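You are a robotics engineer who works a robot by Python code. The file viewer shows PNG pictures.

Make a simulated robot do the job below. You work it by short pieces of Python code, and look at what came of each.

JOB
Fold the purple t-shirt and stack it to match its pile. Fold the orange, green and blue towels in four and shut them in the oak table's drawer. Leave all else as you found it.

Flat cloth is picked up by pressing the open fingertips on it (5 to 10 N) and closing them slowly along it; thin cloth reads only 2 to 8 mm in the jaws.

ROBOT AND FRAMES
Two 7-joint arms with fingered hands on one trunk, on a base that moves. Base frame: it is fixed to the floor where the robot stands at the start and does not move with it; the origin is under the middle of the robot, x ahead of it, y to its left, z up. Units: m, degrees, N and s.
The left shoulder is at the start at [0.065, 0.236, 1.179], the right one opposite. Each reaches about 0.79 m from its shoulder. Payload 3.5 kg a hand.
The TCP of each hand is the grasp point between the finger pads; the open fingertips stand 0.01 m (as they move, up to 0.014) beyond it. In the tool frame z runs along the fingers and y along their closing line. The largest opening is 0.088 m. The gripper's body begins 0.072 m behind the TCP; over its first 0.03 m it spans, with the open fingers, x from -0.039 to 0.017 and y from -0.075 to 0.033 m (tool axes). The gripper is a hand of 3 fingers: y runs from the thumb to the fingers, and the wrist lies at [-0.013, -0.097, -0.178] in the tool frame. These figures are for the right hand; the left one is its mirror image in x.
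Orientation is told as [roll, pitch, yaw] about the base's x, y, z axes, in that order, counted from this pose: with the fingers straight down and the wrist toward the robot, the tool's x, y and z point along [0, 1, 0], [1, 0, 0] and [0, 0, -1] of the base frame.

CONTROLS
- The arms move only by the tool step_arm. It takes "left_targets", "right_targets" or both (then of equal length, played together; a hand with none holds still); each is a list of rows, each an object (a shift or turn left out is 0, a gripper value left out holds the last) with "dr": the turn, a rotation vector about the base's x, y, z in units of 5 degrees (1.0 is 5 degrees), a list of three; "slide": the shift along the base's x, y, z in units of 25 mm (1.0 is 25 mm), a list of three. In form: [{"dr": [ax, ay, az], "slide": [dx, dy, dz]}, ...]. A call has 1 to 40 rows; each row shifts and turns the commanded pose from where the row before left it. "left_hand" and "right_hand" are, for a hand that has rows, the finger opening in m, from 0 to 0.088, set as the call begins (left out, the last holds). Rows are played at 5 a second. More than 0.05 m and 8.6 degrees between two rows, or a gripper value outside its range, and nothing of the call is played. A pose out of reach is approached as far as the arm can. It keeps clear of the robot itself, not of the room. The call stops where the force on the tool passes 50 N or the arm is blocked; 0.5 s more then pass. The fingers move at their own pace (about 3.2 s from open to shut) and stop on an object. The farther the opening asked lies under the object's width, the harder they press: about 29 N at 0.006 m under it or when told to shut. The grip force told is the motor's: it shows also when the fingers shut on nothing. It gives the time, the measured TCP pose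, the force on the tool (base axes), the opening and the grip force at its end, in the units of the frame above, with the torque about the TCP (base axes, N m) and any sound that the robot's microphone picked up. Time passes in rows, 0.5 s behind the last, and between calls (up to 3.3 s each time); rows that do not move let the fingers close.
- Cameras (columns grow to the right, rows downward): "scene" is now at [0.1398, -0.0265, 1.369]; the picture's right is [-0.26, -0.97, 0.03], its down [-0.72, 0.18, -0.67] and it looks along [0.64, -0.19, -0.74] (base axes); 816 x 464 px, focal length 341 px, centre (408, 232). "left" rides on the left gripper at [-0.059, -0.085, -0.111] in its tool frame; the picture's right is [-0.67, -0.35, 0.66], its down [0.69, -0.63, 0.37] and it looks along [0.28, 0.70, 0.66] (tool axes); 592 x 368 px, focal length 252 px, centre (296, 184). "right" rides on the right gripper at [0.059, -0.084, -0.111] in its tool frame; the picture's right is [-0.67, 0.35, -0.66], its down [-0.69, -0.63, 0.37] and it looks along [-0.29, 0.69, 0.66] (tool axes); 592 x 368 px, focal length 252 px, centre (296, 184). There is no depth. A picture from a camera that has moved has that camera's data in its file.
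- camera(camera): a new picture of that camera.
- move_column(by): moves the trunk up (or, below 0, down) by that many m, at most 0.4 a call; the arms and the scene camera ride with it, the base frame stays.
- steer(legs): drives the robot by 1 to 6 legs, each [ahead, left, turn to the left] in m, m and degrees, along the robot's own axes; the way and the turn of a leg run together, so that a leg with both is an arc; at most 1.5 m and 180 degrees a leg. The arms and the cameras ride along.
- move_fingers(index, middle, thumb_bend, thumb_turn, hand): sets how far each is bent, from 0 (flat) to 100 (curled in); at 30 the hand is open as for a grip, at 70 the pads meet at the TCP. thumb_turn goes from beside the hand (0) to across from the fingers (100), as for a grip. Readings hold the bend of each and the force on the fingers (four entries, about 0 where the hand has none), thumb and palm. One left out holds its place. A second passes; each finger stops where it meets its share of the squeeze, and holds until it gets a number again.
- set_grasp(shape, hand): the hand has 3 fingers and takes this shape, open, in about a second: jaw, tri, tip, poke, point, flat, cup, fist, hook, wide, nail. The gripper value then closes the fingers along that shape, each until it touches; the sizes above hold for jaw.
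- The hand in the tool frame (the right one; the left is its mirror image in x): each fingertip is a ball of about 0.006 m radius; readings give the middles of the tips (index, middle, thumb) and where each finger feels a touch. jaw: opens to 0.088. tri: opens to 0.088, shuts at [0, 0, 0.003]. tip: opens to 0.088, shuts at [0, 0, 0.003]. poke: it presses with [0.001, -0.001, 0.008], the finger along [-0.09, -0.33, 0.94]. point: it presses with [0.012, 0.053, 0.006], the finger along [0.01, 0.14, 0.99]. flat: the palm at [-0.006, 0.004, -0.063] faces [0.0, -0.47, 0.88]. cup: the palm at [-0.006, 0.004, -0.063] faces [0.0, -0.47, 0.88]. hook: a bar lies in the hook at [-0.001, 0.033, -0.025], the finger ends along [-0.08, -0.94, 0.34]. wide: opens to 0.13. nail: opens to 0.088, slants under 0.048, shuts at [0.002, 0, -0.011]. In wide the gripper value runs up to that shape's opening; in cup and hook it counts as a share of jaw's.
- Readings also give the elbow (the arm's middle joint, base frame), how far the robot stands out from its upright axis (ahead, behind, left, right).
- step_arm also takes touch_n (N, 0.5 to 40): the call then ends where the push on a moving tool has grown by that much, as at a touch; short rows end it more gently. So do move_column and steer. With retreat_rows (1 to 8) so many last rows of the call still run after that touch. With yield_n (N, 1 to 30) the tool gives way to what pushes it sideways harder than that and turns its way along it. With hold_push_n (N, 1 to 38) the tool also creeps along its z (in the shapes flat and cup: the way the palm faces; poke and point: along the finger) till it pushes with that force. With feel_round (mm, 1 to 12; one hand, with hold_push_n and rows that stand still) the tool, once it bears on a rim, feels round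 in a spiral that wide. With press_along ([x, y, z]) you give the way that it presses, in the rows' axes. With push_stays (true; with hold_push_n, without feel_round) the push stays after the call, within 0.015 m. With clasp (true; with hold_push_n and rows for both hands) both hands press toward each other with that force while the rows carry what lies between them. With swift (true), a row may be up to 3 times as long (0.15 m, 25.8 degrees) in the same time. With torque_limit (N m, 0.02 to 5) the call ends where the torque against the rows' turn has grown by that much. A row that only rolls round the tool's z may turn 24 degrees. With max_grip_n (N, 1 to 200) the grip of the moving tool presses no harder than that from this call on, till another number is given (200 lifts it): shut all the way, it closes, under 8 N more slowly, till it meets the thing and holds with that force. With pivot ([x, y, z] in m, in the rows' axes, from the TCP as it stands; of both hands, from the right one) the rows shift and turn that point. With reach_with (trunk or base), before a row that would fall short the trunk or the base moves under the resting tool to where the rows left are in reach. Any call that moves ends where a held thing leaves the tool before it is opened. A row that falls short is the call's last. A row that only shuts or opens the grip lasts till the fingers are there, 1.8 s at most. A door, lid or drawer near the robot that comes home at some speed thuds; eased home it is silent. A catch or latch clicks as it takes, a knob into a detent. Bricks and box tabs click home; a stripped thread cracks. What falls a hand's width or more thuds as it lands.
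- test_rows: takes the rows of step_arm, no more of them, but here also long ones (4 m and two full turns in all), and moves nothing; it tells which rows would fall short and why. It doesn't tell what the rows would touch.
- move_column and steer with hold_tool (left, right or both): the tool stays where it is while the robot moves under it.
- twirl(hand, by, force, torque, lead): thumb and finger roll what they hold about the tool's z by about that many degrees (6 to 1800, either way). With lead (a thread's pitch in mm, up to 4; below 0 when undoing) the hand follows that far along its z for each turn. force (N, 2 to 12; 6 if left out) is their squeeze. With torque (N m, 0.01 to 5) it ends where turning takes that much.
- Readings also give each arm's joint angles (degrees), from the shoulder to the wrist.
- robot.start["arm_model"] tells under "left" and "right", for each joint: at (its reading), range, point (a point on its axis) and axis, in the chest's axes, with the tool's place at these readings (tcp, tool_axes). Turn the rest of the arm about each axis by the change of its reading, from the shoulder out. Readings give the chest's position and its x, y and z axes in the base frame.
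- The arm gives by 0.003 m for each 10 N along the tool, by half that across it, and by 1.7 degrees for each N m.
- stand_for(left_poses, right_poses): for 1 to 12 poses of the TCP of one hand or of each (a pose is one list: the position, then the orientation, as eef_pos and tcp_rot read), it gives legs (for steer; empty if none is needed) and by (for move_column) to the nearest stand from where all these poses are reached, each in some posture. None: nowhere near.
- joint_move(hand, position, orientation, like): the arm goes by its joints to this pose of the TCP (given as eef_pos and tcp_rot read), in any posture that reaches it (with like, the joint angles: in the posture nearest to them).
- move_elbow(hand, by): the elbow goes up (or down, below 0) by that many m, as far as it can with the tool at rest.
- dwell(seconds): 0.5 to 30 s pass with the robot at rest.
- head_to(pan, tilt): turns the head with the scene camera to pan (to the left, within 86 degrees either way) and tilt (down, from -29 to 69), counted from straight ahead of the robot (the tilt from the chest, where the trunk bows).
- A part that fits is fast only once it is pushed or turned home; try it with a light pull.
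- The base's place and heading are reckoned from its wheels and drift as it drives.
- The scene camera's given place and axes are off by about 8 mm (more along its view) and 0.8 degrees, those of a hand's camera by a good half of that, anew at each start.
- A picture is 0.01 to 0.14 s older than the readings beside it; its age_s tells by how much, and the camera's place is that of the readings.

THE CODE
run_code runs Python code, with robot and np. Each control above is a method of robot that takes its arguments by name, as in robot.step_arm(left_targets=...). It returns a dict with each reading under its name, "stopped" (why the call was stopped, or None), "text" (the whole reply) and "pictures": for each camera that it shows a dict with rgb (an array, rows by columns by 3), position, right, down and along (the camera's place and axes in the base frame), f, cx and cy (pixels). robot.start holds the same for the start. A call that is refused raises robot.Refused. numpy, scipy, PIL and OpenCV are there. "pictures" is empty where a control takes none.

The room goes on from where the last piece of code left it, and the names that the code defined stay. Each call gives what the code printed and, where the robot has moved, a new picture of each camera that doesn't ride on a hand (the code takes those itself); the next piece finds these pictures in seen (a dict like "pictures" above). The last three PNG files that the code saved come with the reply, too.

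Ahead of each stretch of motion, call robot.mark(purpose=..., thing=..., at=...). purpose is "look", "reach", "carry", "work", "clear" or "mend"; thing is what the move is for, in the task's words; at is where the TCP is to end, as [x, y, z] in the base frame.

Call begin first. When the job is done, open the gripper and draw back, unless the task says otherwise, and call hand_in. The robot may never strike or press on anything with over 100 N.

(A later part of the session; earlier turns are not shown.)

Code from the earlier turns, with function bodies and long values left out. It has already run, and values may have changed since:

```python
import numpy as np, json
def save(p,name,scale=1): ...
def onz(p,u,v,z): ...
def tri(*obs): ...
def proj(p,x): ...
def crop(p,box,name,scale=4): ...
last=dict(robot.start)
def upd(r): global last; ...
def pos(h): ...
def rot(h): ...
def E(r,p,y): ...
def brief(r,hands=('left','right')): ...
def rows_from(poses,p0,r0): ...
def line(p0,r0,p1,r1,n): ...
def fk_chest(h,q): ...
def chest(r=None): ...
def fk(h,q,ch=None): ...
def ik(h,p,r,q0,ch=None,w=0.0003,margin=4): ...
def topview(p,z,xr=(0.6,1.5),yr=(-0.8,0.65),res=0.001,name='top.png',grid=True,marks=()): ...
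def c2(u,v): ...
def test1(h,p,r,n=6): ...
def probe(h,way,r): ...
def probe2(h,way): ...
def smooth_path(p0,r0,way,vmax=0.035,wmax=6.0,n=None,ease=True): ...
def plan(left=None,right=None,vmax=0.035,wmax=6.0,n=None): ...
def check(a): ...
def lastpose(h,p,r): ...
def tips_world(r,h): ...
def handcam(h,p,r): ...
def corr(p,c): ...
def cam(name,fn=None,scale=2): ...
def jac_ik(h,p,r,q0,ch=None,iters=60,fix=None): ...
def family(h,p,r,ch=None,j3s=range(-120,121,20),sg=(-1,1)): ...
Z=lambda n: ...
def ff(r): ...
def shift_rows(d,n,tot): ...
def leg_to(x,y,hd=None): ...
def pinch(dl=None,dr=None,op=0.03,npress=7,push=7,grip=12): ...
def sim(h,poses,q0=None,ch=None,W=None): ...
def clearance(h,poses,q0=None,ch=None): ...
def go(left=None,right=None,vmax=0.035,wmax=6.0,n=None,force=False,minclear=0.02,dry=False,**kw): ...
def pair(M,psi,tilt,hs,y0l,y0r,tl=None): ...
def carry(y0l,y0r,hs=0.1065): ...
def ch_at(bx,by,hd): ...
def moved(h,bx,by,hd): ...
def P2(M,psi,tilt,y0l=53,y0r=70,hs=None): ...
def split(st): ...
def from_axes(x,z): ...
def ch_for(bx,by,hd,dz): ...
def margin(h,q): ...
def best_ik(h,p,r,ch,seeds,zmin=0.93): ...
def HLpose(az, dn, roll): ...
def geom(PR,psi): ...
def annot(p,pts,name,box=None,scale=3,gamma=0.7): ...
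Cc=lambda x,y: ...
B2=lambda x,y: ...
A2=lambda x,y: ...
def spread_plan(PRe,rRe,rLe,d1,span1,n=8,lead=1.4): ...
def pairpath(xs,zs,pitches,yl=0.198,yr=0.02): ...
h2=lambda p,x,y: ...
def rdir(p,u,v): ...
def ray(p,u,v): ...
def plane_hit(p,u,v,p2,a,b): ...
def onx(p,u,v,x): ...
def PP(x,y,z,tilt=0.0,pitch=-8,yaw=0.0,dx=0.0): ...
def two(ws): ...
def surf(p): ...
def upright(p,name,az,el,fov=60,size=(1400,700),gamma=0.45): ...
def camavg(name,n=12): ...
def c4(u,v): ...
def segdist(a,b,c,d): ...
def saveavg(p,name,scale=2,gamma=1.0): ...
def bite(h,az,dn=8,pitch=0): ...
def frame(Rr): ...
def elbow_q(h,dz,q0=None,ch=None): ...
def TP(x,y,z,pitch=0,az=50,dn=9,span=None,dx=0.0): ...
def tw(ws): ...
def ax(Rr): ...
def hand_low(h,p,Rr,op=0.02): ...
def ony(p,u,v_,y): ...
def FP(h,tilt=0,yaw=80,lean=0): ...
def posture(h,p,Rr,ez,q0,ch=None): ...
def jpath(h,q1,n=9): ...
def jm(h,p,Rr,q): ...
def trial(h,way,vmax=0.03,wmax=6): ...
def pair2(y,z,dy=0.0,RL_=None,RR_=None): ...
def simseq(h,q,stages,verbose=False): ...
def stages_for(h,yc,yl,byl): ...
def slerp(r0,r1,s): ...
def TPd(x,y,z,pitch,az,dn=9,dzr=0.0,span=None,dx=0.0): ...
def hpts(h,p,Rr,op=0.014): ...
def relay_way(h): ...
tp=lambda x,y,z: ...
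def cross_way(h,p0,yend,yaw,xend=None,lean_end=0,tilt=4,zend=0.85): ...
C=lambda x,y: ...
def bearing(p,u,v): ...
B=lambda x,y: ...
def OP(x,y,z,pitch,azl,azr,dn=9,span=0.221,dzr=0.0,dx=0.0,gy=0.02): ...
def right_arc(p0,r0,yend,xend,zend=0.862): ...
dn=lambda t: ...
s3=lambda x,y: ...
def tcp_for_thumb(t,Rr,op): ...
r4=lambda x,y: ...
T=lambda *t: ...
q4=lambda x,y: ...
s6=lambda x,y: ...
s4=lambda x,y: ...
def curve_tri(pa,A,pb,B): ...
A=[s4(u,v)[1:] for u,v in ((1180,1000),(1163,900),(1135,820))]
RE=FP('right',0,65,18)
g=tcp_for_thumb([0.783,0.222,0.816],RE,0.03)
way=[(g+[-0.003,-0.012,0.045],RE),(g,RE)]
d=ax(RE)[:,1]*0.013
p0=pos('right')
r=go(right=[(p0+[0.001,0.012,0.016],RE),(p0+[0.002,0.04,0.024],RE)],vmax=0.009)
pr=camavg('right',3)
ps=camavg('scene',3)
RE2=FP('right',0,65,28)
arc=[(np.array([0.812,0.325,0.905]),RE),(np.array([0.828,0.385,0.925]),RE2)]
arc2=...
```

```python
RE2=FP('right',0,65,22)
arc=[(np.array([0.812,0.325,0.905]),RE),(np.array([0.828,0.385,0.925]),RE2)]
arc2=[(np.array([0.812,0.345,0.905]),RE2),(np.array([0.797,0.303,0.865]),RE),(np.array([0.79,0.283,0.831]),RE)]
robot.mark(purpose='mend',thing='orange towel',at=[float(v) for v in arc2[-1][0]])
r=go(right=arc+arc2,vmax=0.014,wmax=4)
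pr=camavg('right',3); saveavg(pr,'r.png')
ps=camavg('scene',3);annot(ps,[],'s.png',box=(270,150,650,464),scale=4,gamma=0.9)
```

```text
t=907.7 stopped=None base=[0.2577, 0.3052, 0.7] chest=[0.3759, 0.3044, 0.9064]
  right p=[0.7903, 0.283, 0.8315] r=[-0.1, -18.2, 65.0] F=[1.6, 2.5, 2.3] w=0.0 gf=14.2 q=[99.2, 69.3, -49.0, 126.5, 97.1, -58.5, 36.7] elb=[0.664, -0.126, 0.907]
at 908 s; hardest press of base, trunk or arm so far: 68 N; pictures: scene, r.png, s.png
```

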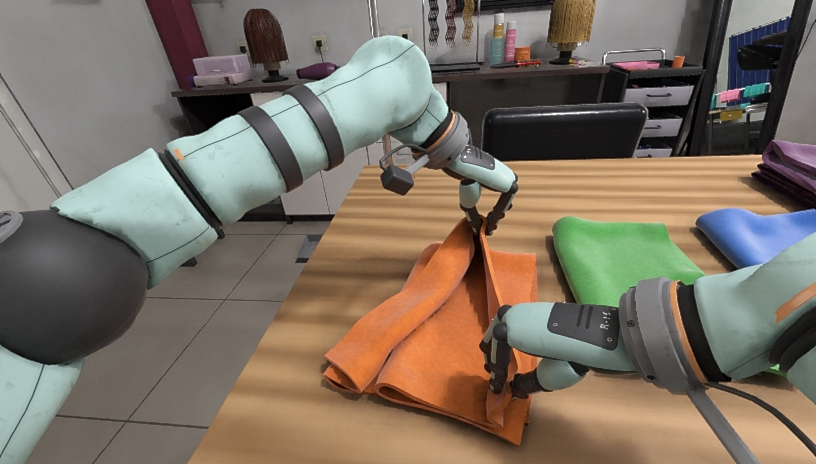

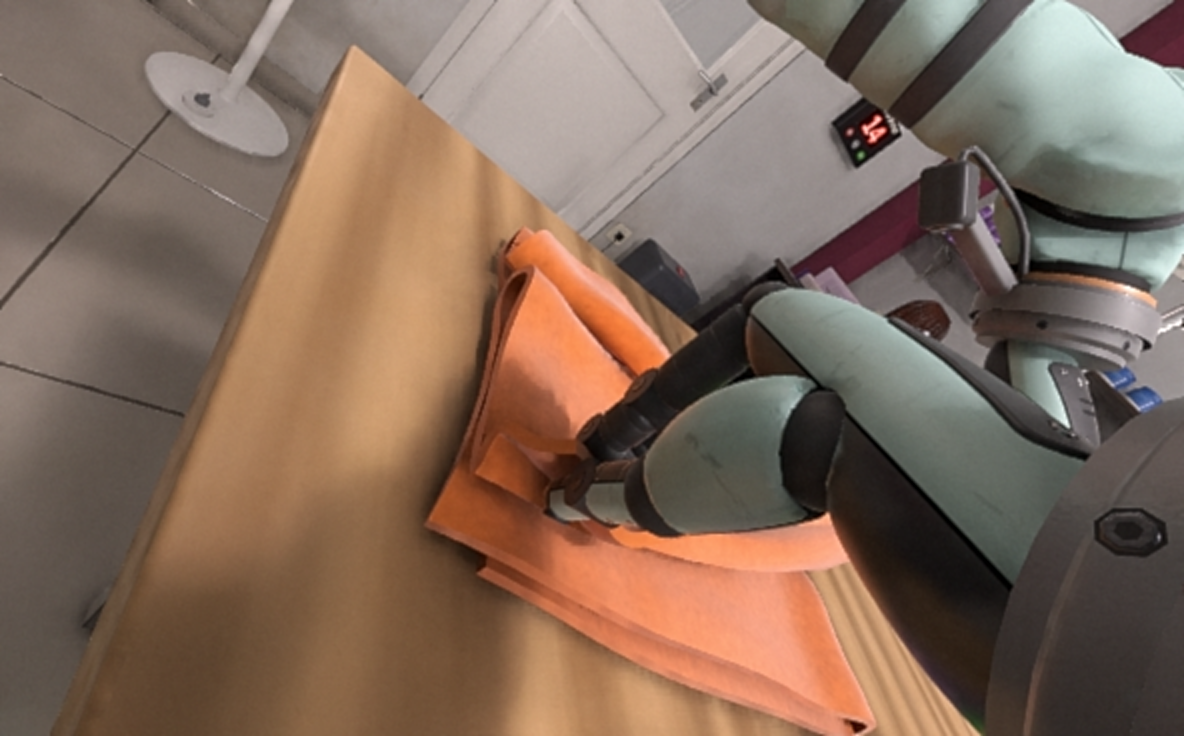

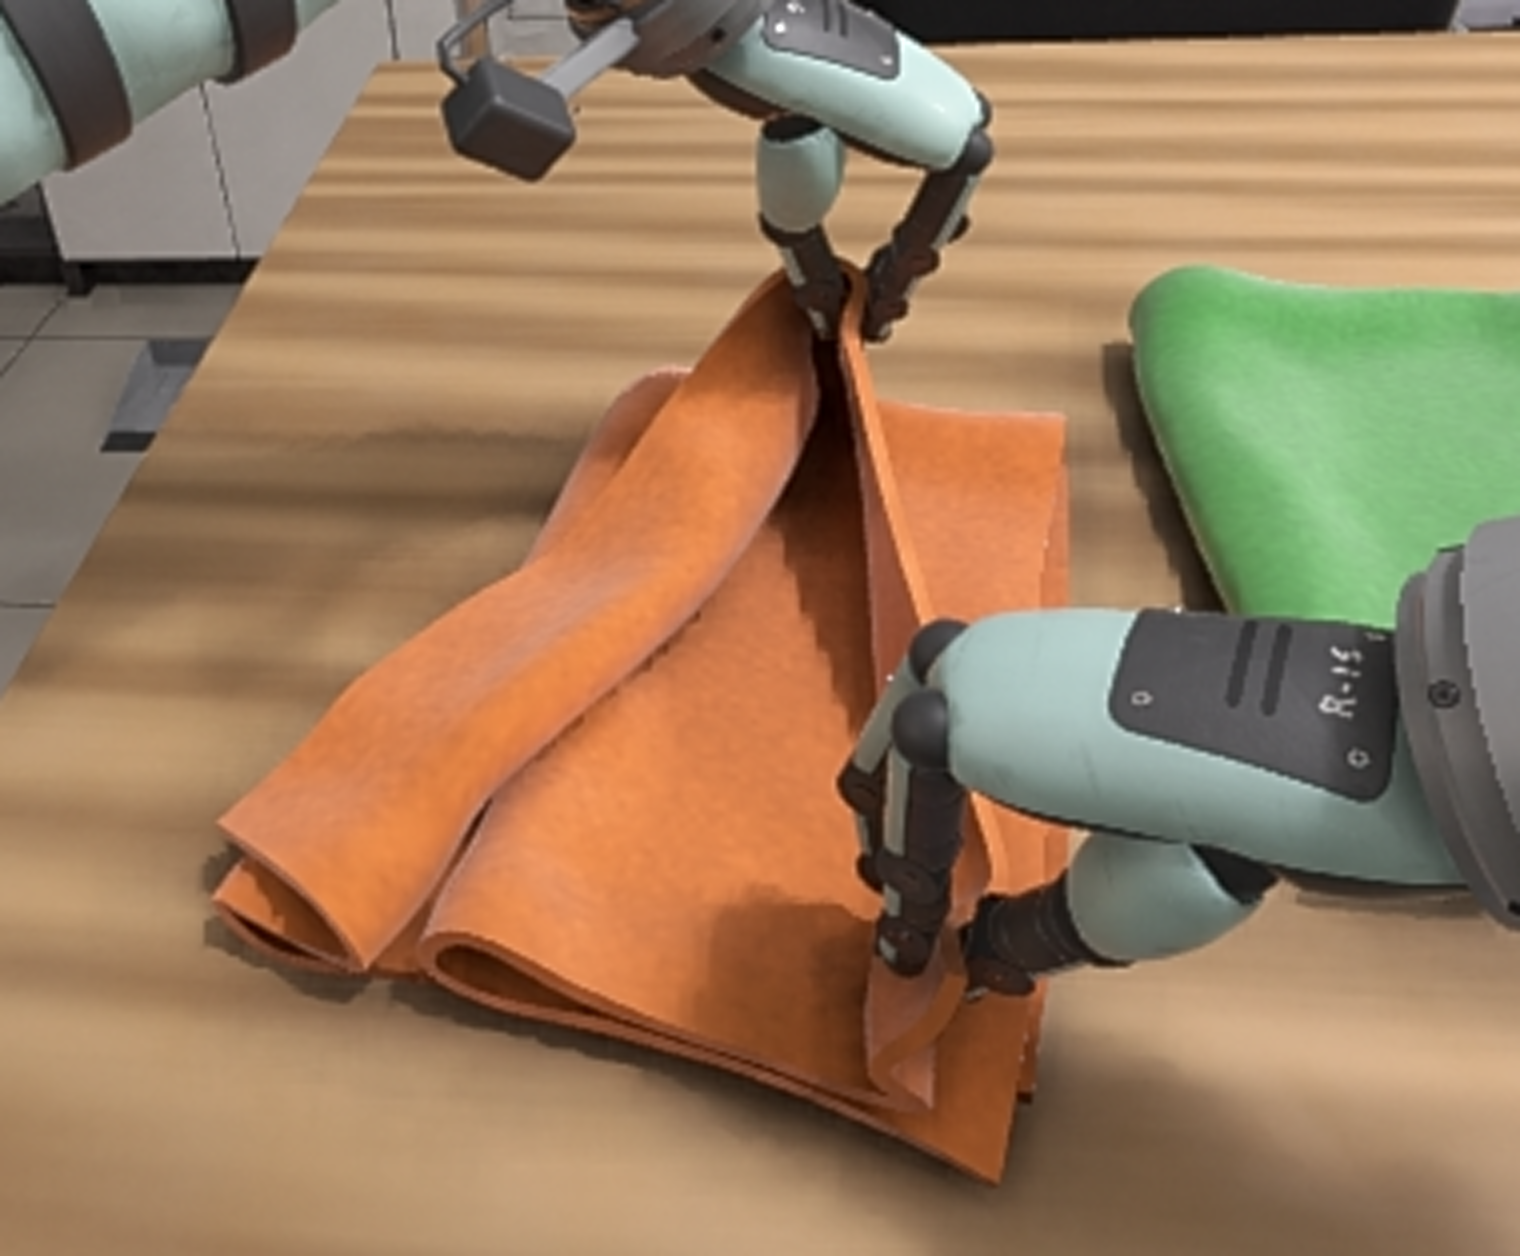

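```python
pR=pos('right')
RT=FP('right',0,68,-8)
e1=pR+[-0.003,-0.024,0.002];e2=pR+[-0.004,-0.05,0.014];e3=np.array([0.795,0.25,0.89]);e4=np.array([0.825,0.385,0.885]);e5=np.array([0.832,0.432,0.858])
rows=rows_from(smooth_path(pR,RE,[(e1,RE)],0.01,3,4),pR,RE)
way=[(e2,RE),(e3,RE),(e4,slerp(RE,RT,0.8)),(e5,RT)]
rows+=rows_from(smooth_path(e1,RE,way,0.02,5),e1,RE)
print(len(rows),robot.test_rows(right_targets=rows)['text'][:400])
print(simseq('right',np.array(last['right_joint angles']),[(None,pR,RE,[(e1,RE)]+way),(None,e5,RT,[(e5-[0,0,0.035],RT)])]))
```

```text
21 every row is in reach
right fingertips at the last pose, as now bent (base frame): [[0.83, 0.435, 0.853], [0.841, 0.431, 0.85], [0.829, 0.424, 0.854]]
[(np.float64(0.043), 16, np.float64(0.0), array([130.,  31., -67.,  78., 121., -88.,  36.]), array([0.732, 0.095, 0.981])), (np.float64(0.097), 42, np.float64(0.0002), array([126.,  31., -68.,  81., 117., -84.,  36.]), array([0.737, 0.09 , 0.961]))]
at 908 s; hardest press of base, trunk or arm so far: 68 N; pictures: scene
```

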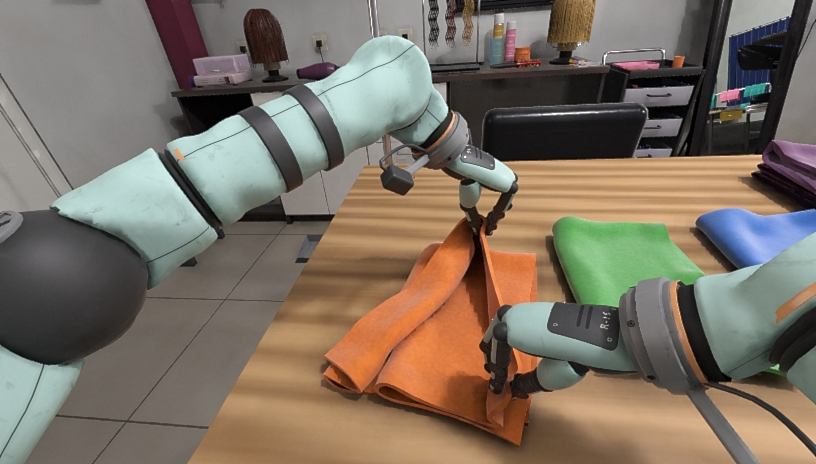

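```python
pL=pos('left');rL=rot('left');pR=pos('right')
Rend=FP('left',16,84,-4)
l1=np.array([0.99,0.236,0.84])
robot.mark(purpose='mend',thing='orange towel',at=[float(v) for v in l1])
r=go(left=[(np.array([0.988,0.258,0.856]),slerp(rL,Rend,0.5)),(l1,Rend)],right=[(pR+[0,-0.003,0],RE),(pR+[-0.001,-0.006,0],RE)],vmax=0.012)
pR=pos('right')
l2=l1+[0,-0.012,0.002];R3=E(30,0,0)*FP('right',0,35)
wl=[(l2+[-0.002,-0.006,0.04],Rend),(np.array([0.95,0.27,0.915]),FP('left',12,86,0)),(np.array([0.87,0.43,0.90]),FP('left',6,90,5))]
wr=[(pR+[-0.005,-0.052,0.014],RE),(np.array([0.785,0.20,0.885]),slerp(RE,R3,0.5)),(np.array([0.79,0.19,0.92]),R3)]
e1=pR+[-0.003,-0.024,0.002]
rowsL=rows_from(smooth_path(l1,Rend,[(l2,Rend)],0.01,3,4),l1,Rend)+rows_from(smooth_path(l2,Rend,wl,0.02,5,16),l2,Rend)
rowsR=rows_from(smooth_path(pR,RE,[(e1,RE)],0.01,3,4),pR,RE)+rows_from(smooth_path(e1,RE,wr,0.02,5,16),e1,RE)
assert check(dict(left_targets=rowsL,right_targets=rowsR))
robot.mark(purpose='mend',thing='orange towel',at=[float(v) for v in wl[-1][0]])
r=upd(robot.step_arm(left_targets=rowsL,right_targets=rowsR,left_hand=0.028,right_hand=0.028));brief(r)
pr=camavg('right',3); saveavg(pr,'r.png')
ps=camavg('scene',3);annot(ps,[],'s.png',box=(270,150,650,464),scale=4,gamma=0.9)
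pl=camavg('left',3); saveavg(pl,'l.png')
```

```text
t=909.4 stopped=None base=[0.2577, 0.3052, 0.7] chest=[0.3766, 0.3041, 0.9052]
  left p=[0.9895, 0.2354, 0.8398] r=[15.7, 2.4, -83.1] F=[-2.4, 0.1, 1.1] w=0.0 gf=15.1 q=[130.7, 29.0, -78.5, 48.0, 130.9, -72.4, -22.7] elb=[0.726, 0.511, 0.978]
  right p=[0.7894, 0.277, 0.8314] r=[-0.1, -18.2, 65.0] F=[2.1, 1.5, 1.1] w=0.0 gf=13.7 q=[98.8, 70.5, -48.4, 127.0, 98.2, -58.2, 35.8] elb=[0.66, -0.131, 0.9071]
t=914.0 stopped=None base=[0.2577, 0.3052, 0.7] chest=[0.3759, 0.3046, 0.9056]
  left p=[0.8699, 0.4305, 0.8996] r=[6.0, -4.8, -90.7] F=[-2.4, -2.1, 0.2] w=0.0296 gf=0.1 q=[122.0, 72.0, -66.1, 89.4, 152.9, -85.2, -20.4] elb=[0.656, 0.725, 0.985]
  right p=[0.7898, 0.1899, 0.919] r=[25.2, -16.7, 31.5] F=[1.1, 2.6, -0.1] w=0.0289 gf=0.1 q=[100.4, 93.6, -41.9, 127.0, 117.3, -53.4, 55.0] elb=[0.568, -0.192, 0.965]
at 914 s; hardest press of base, trunk or arm so far: 68 N; pictures: scene, r.png, s.png, l.png
```

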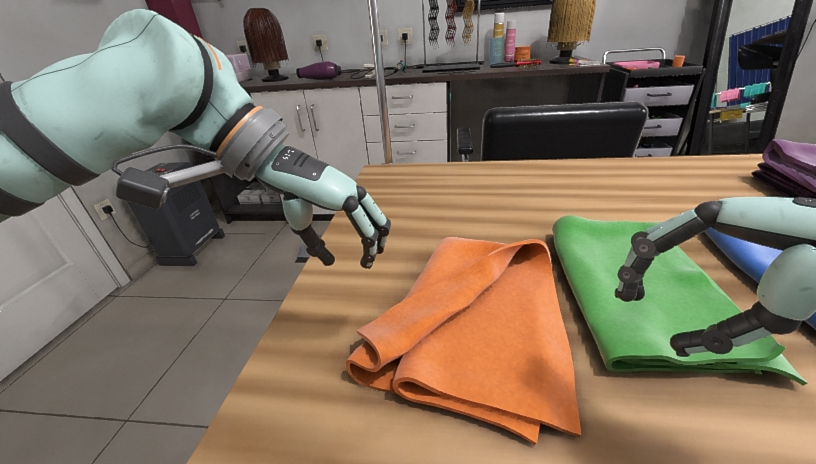

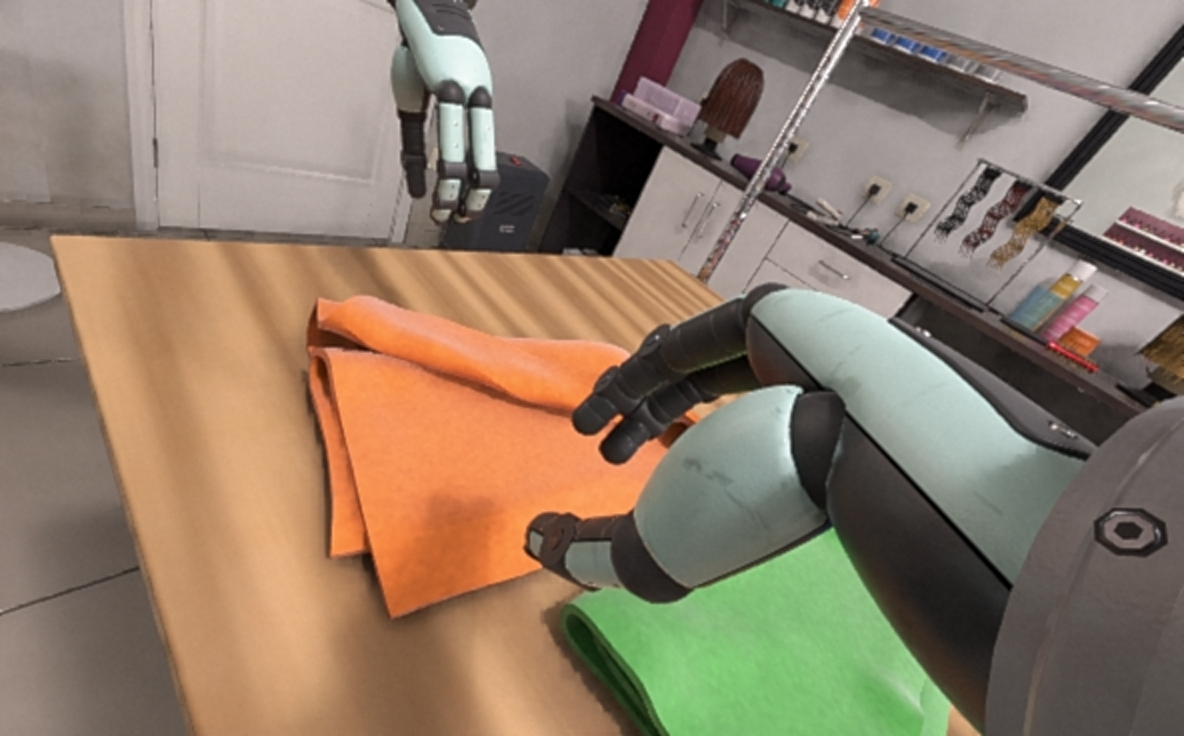

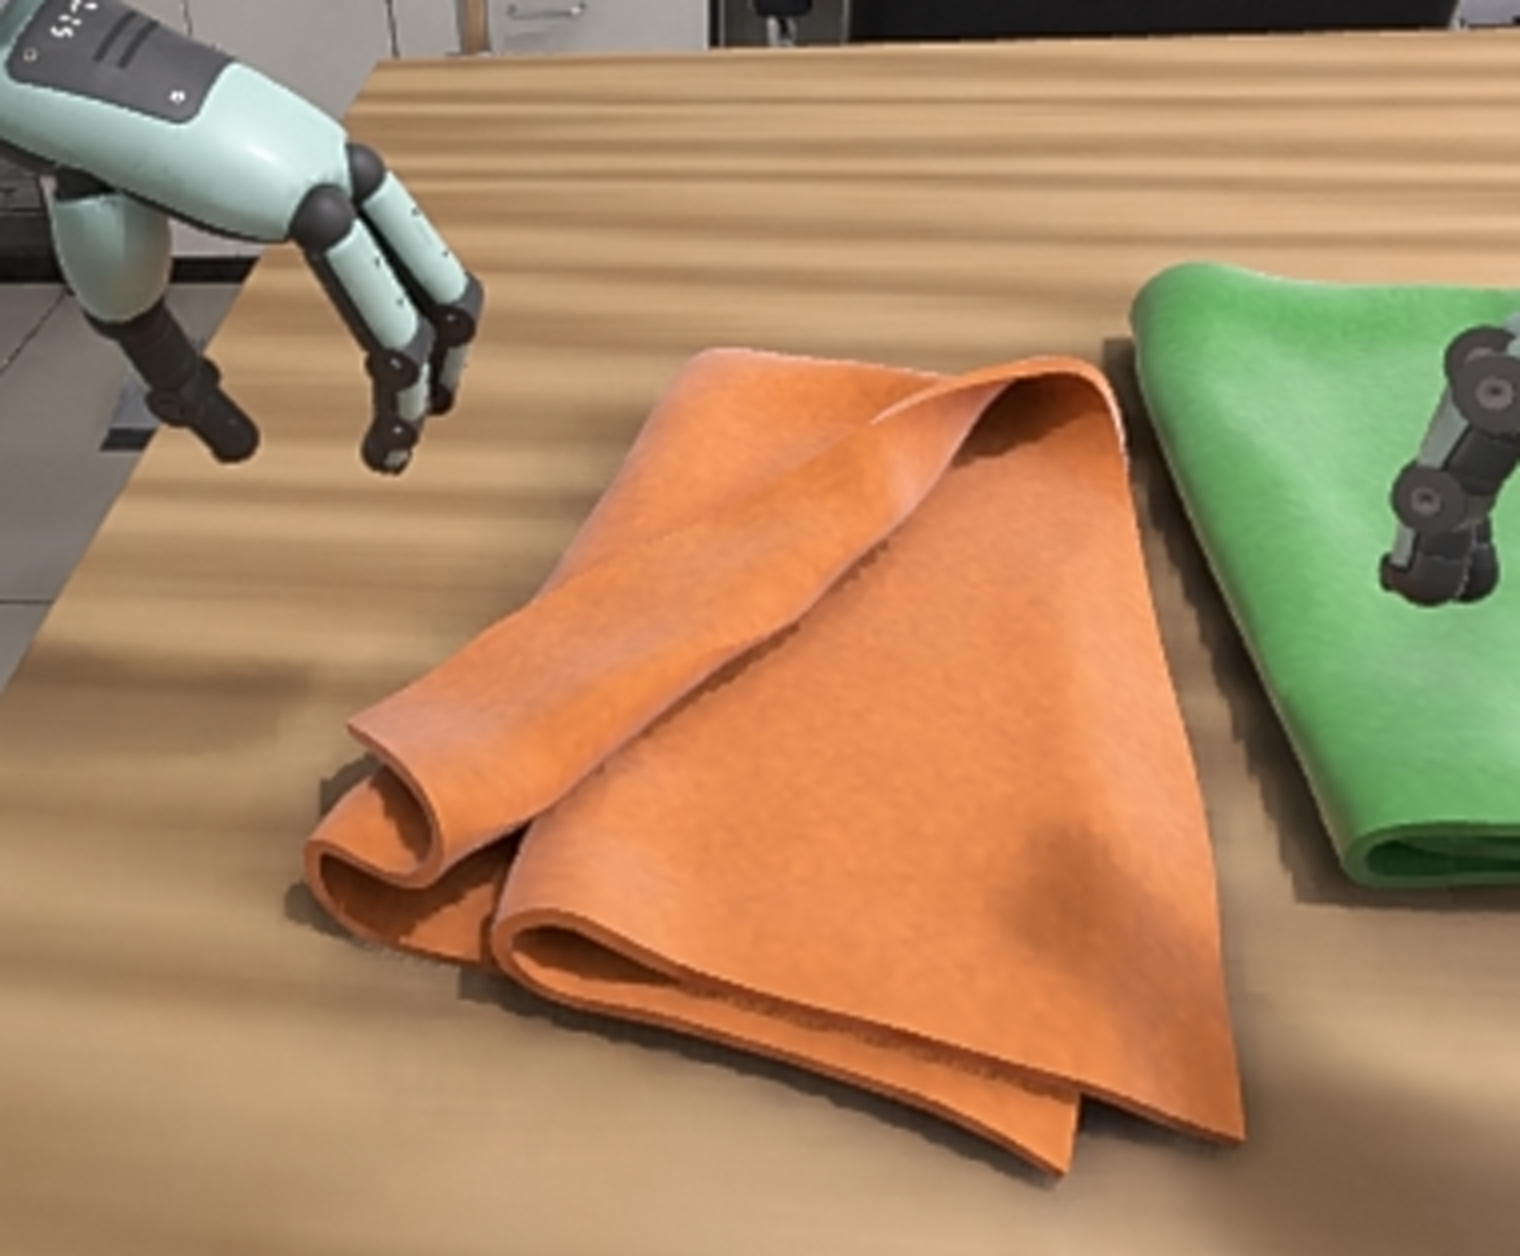

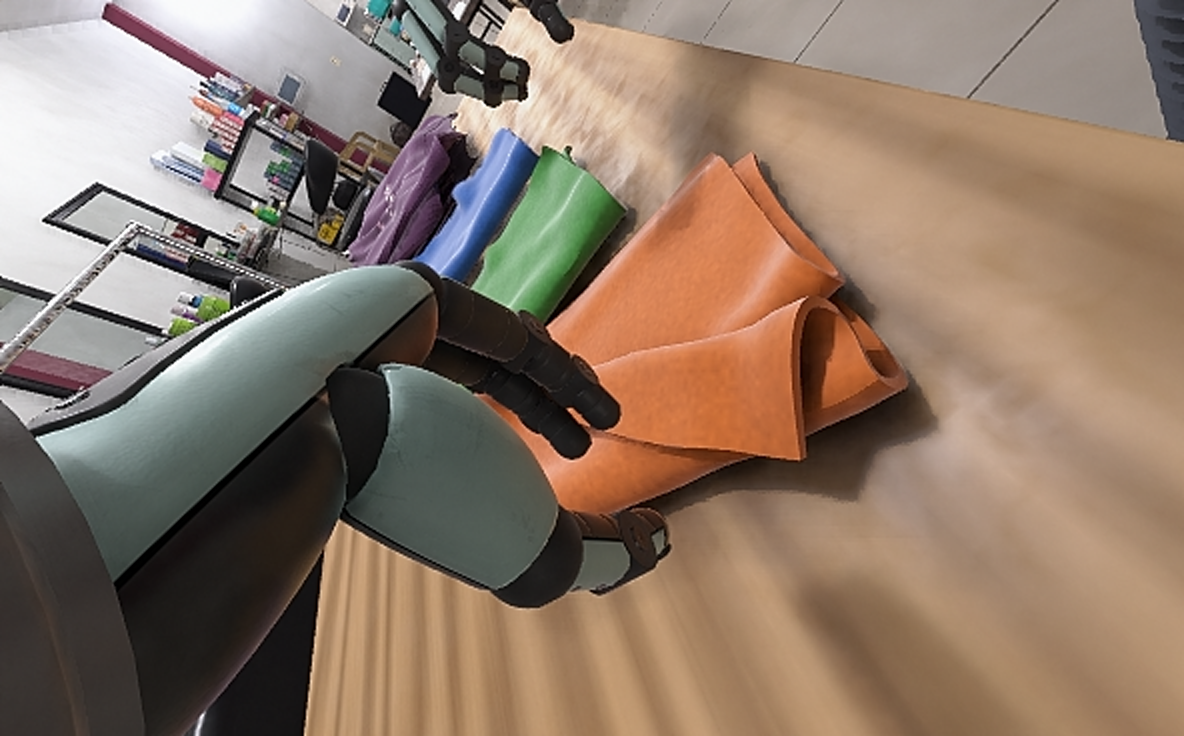

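```python
s4=lambda x,y:(ps,270+x/4,150+y/4)
print('tip',tri(s4(348,724),h2(pl,803,458)))
A=[s4(u,v)[1:] for u,v in ((400,692),(460,652),(520,612))]
for o in curve_tri(ps,A,pl,np.array([(803,458),(750,454),(690,449),(620,438),(590,430)])/2): print(o)
A=[s4(u,v)[1:] for u,v in ((400,765),(432,815))]
for o in curve_tri(ps,A,pl,np.array([(803,458),(800,420),(797,370),(800,325),(812,300)])/2): print('hem',o)
print('fold',tri(s4(305,860),h2(pl,906,380)))
print('base corner',tri(s4(1062,1175),h2(pl,753,153),h2(pr,331,556)),'inner',tri(s4(1244,1140),h2(pr,392,617)),'loop',tri(s4(495,940),h2(pl,843,278)))
topview(ps,0.815,(0.7,1.1),(0.15,0.55),0.0005,'top.png')
```

```text
tip (array([0.8437, 0.4254, 0.823 ]), [0.0009, 0.0009])
([0.8554, 0.4134, 0.8244], 0.0)
([0.8689, 0.3996, 0.826], 0.0004)
([0.8828, 0.3849, 0.8286], 0.0004)
hem ([0.8481, 0.4148, 0.8035], 0.0007)
hem ([0.8075, 0.393, 0.8365], 0.0)
fold (array([0.8021, 0.4265, 0.8208]), [0.0026, 0.0026])
base corner (array([0.7572, 0.2589, 0.8061]), [0.0003, 0.0001, 0.0003]) inner (array([0.7676, 0.2224, 0.8061]), [0.0004, 0.0004]) loop (array([0.7867, 0.3773, 0.8196]), [0.0018, 0.0018])
at 914 s; hardest press of base, trunk or arm so far: 68 N; pictures: top.png
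```

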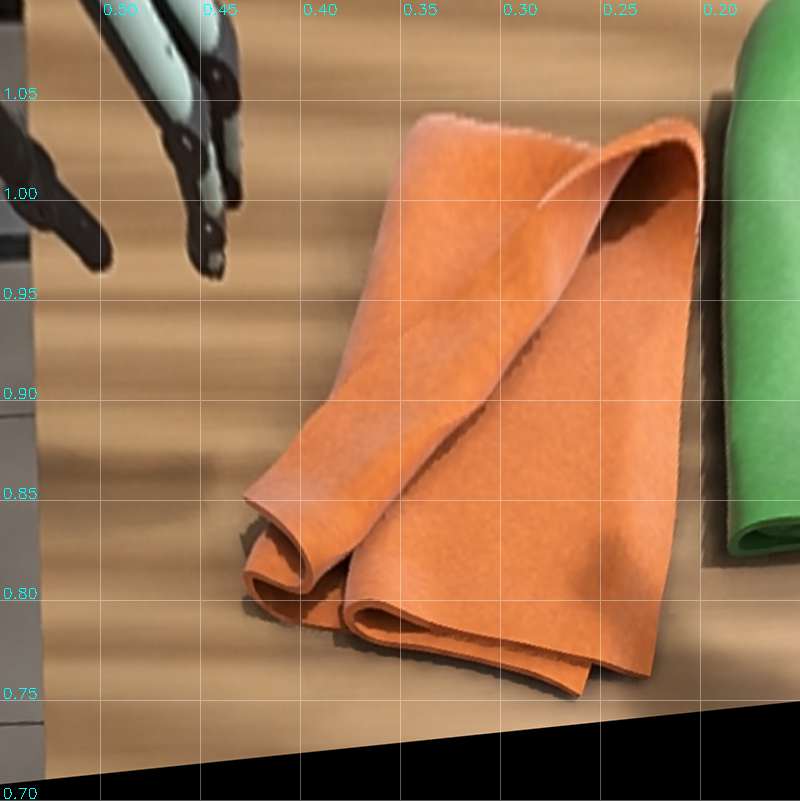

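```python
RS=FP('left',3,90,18)
g0=tcp_for_thumb([0.842,0.446,0.826],RS,0.03);g1=tcp_for_thumb([0.842,0.436,0.814],RS,0.03);g2=tcp_for_thumb([0.842,0.421,0.816],RS,0.03)
robot.mark(purpose='mend',thing='orange towel',at=[float(v) for v in g2])
r=go(left=[(g0+[0.004,0.004,0.02],RS),(g0,RS),(g1,RS),(g2,RS)],vmax=0.01,wmax=5)
print(tips_world(r,'left').round(3))
pl=camavg('left',3); saveavg(pl,'l0.png')
g3=tcp_for_thumb([0.842,0.415,0.828],RS,0.0)
r=upd(robot.step_arm(left_targets=shift_rows(g3-g2,5,8),left_hand=0,max_grip_n=15));brief(r,['left'])
r=go(left=[(pos('left')+[-0.003,-0.012,0.03],RS)],n=4)
ps=camavg('scene',3);annot(ps,[],'s.png',box=(270,150,650,464),scale=4,gamma=0.9)
pl=camavg('left',3); saveavg(pl,'l.png')
```

```text
t=917.2 stopped=None base=[0.2577, 0.3053, 0.7] chest=[0.3753, 0.3048, 0.9066]
  left p=[0.841, 0.4011, 0.8254] r=[2.8, -17.9, -90.9] F=[-1.1, -0.3, 0.6] w=0.0296 gf=0.1 q=[102.6, 74.3, -58.3, 101.7, 149.1, -64.7, -31.2] elb=[0.645, 0.752, 0.925]
[[0.836 0.381 0.829]
 [0.85  0.381 0.829]
 [0.841 0.42  0.817]]
t=919.3 stopped=None base=[0.2577, 0.3052, 0.7] chest=[0.3753, 0.3048, 0.9066]
  left p=[0.8411, 0.4098, 0.8329] r=[2.8, -17.9, -90.9] F=[-0.5, -1.7, 1.2] w=0.0 gf=15.1 q=[102.7, 75.4, -57.6, 101.2, 150.9, -66.5, -31.3] elb=[0.64, 0.756, 0.928]
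t=921.0 stopped=None base=[0.2577, 0.3052, 0.7] chest=[0.3754, 0.3048, 0.9065]
  left p=[0.838, 0.3977, 0.863] r=[3.3, -17.8, -91.0] F=[0.8, -1.0, -0.9] w=0.0 gf=2.6 q=[107.0, 74.4, -57.1, 100.9, 150.9, -68.2, -26.5] elb=[0.646, 0.748, 0.94]
at 921 s; hardest press of base, trunk or arm so far: 68 N; pictures: scene, l0.png, s.png, l.png
```

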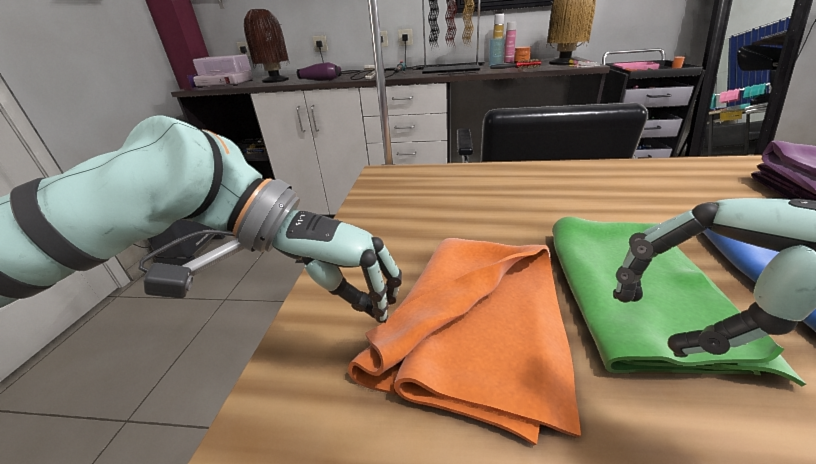

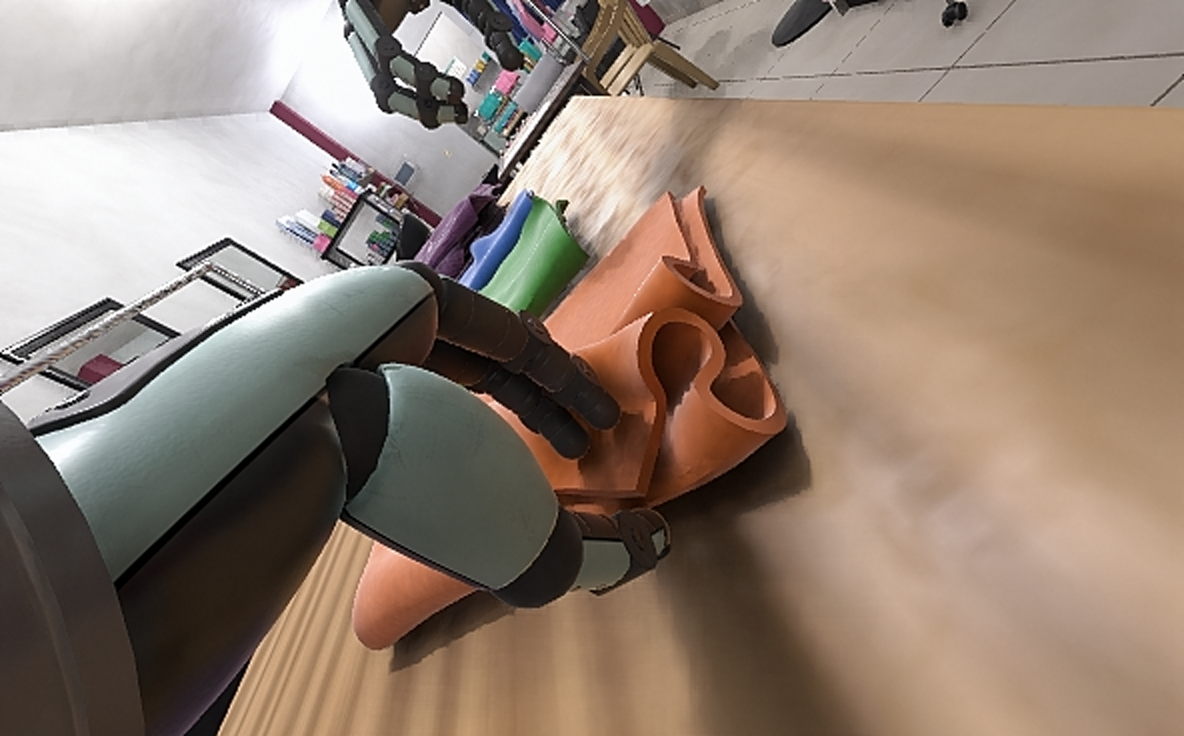

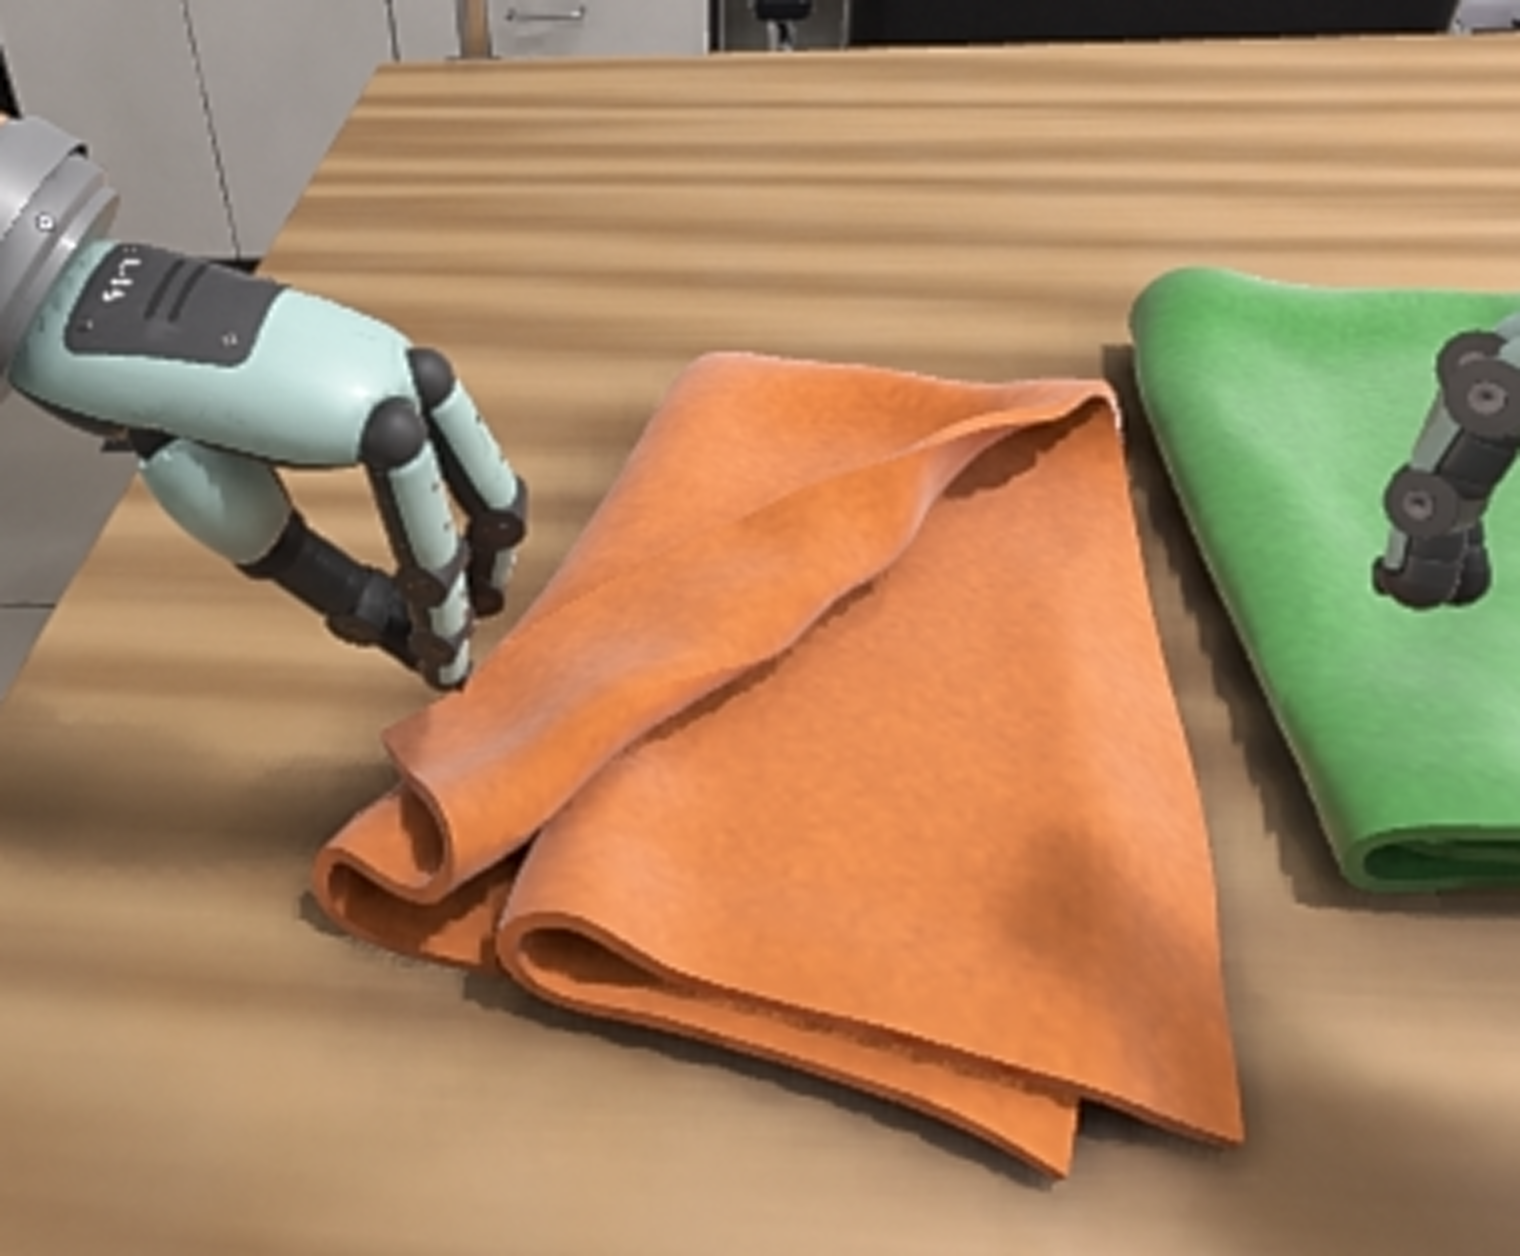

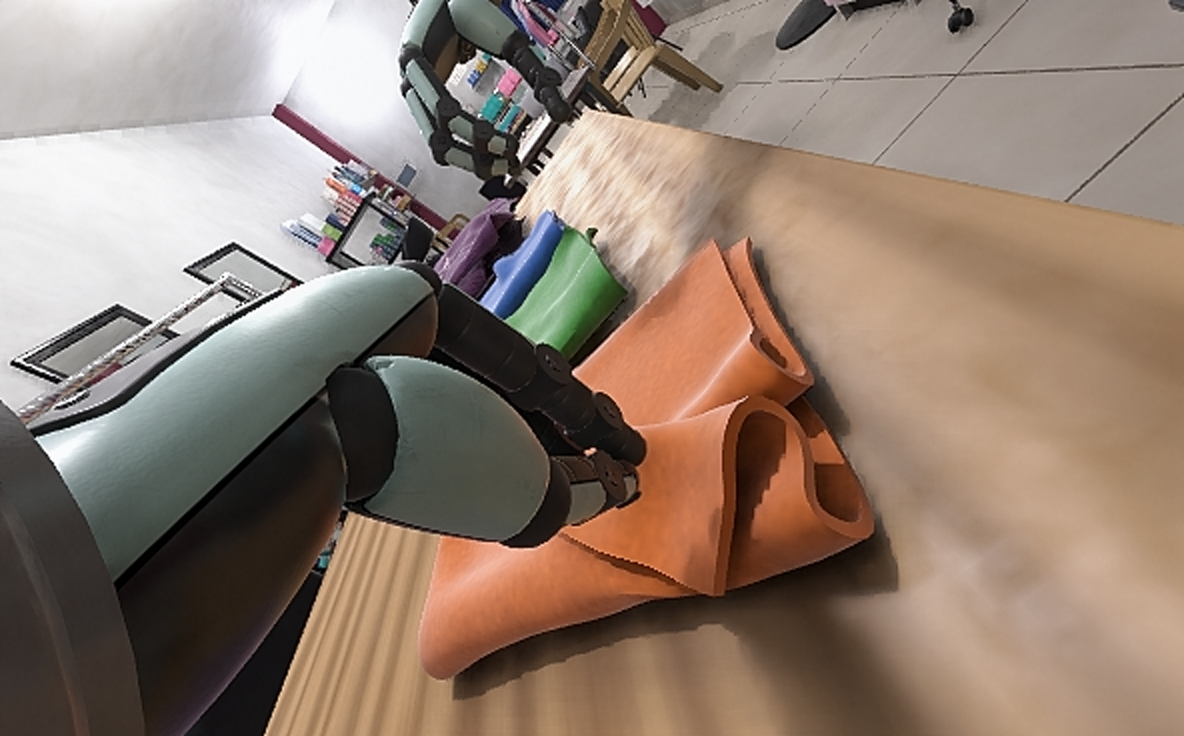

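```python
s4=lambda x,y:(ps,270+x/4,150+y/4)
print('tip',tri(s4(384,737),h2(pl,720,594)))
A=[s4(u,v)[1:] for u,v in ((420,712),(470,680),(520,630))]
for o in curve_tri(ps,A,pl,np.array([(716,594),(680,584),(640,566),(600,552),(568,533)])/2): print(o)
A=[s4(u,v)[1:] for u,v in ((410,770),(440,810),(452,860))]
for o in curve_tri(ps,A,pl,np.array([(720,594),(724,540),(727,480),(730,430),(745,402)])/2): print('hem',o)
print('fold hem',tri(s4(315,880),h2(pl,872,525)))
for z in (0.81,0.814): print(z,[onz(pl,u/2,v/2,z).round(3).tolist() for u,v in ((865,540),(790,572),(730,592),(660,600),(560,625))])
annot(pl,[],'l.png',box=(270,180,470,330),scale=6,gamma=0.9)
```

```text
tip (array([0.8463, 0.4173, 0.8169]), [0.001, 0.001])
([0.8552, 0.409, 0.8185], 0.0002)
([0.8655, 0.3969, 0.821], 0.0001)
([0.8776, 0.3843, 0.8287], 0.0)
hem ([0.8329, 0.4062, 0.8221], 0.0)
hem ([0.8098, 0.3919, 0.8368], 0.0001)
hem ([0.8, 0.3866, 0.8349], 0.0018)
fold hem (array([0.8013, 0.4253, 0.8142]), [0.0032, 0.0032])
0.81 [[0.803, 0.427, 0.81], [0.825, 0.421, 0.81], [0.846, 0.414, 0.81], [0.872, 0.4, 0.81], [0.926, 0.377, 0.81]]
0.814 [[0.802, 0.429, 0.814], [0.824, 0.424, 0.814], [0.843, 0.417, 0.814], [0.869, 0.403, 0.814], [0.921, 0.382, 0.814]]
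at 921 s; hardest press of base, trunk or arm so far: 68 N; pictures: l.png
```

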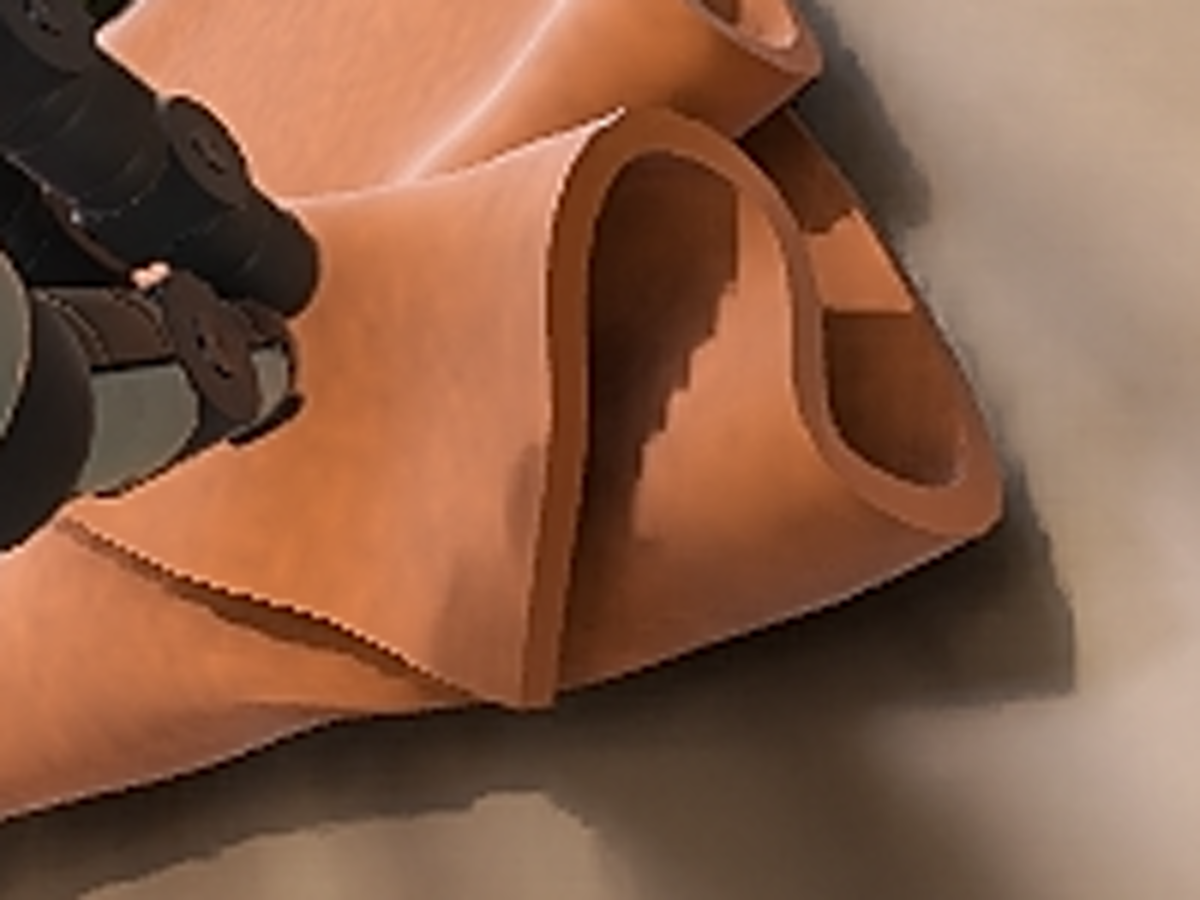

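```python
RS=FP('left',3,90,27)
op=0.036
gA=tcp_for_thumb([0.843,0.434,0.8095],RS,op)
robot.mark(purpose='mend',thing='orange towel',at=[float(v) for v in gA])
r=go(left=[(gA+[0,0,0.035],RS),(gA,RS)],n=10,left_hand=op)
print(tips_world(r,'left').round(3))
pl=camavg('left',3); annot(pl,[],'l0.png',box=(230,130,430,330),scale=4,gamma=0.9)
gB=tcp_for_thumb([0.843,0.434,0.8105],RS,0.014)
r=upd(robot.step_arm(left_targets=shift_rows(gB-gA,4,5),left_hand=0.014));brief(r,['left'])
print(tips_world(r,'left').round(3))
pl=camavg('left',3); annot(pl,[],'l.png',box=(230,130,430,330),scale=4,gamma=0.9)
ps=camavg('scene',3);annot(ps,[],'s.png',box=(290,270,460,410),scale=6,gamma=0.9)
```

```text
t=923.5 stopped=None base=[0.2577, 0.3052, 0.7] chest=[0.3756, 0.3048, 0.9059]
  left p=[0.8427, 0.4134, 0.8233] r=[3.3, -27.1, -91.3] F=[-1.2, -0.3, 2.9] w=0.0355 gf=0.1 q=[86.7, 72.4, -41.4, 101.0, 151.1, -66.2, -35.9] elb=[0.633, 0.764, 0.876]
[[0.838 0.391 0.831]
 [0.852 0.391 0.832]
 [0.844 0.435 0.811]]
t=924.9 stopped=None base=[0.2577, 0.3052, 0.7] chest=[0.3755, 0.3048, 0.9059]
  left p=[0.8424, 0.4232, 0.8189] r=[3.3, -27.1, -91.3] F=[0.6, -0.8, 2.4] w=0.0148 gf=13.4 q=[85.1, 73.3, -40.5, 100.7, 152.3, -67.1, -37.2] elb=[0.627, 0.769, 0.874]
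[[0.837 0.414 0.821]
 [0.851 0.413 0.823]
 [0.842 0.428 0.816]]
at 925 s; hardest press of base, trunk or arm so far: 68 N; pictures: scene, l0.png, l.png, s.png
```

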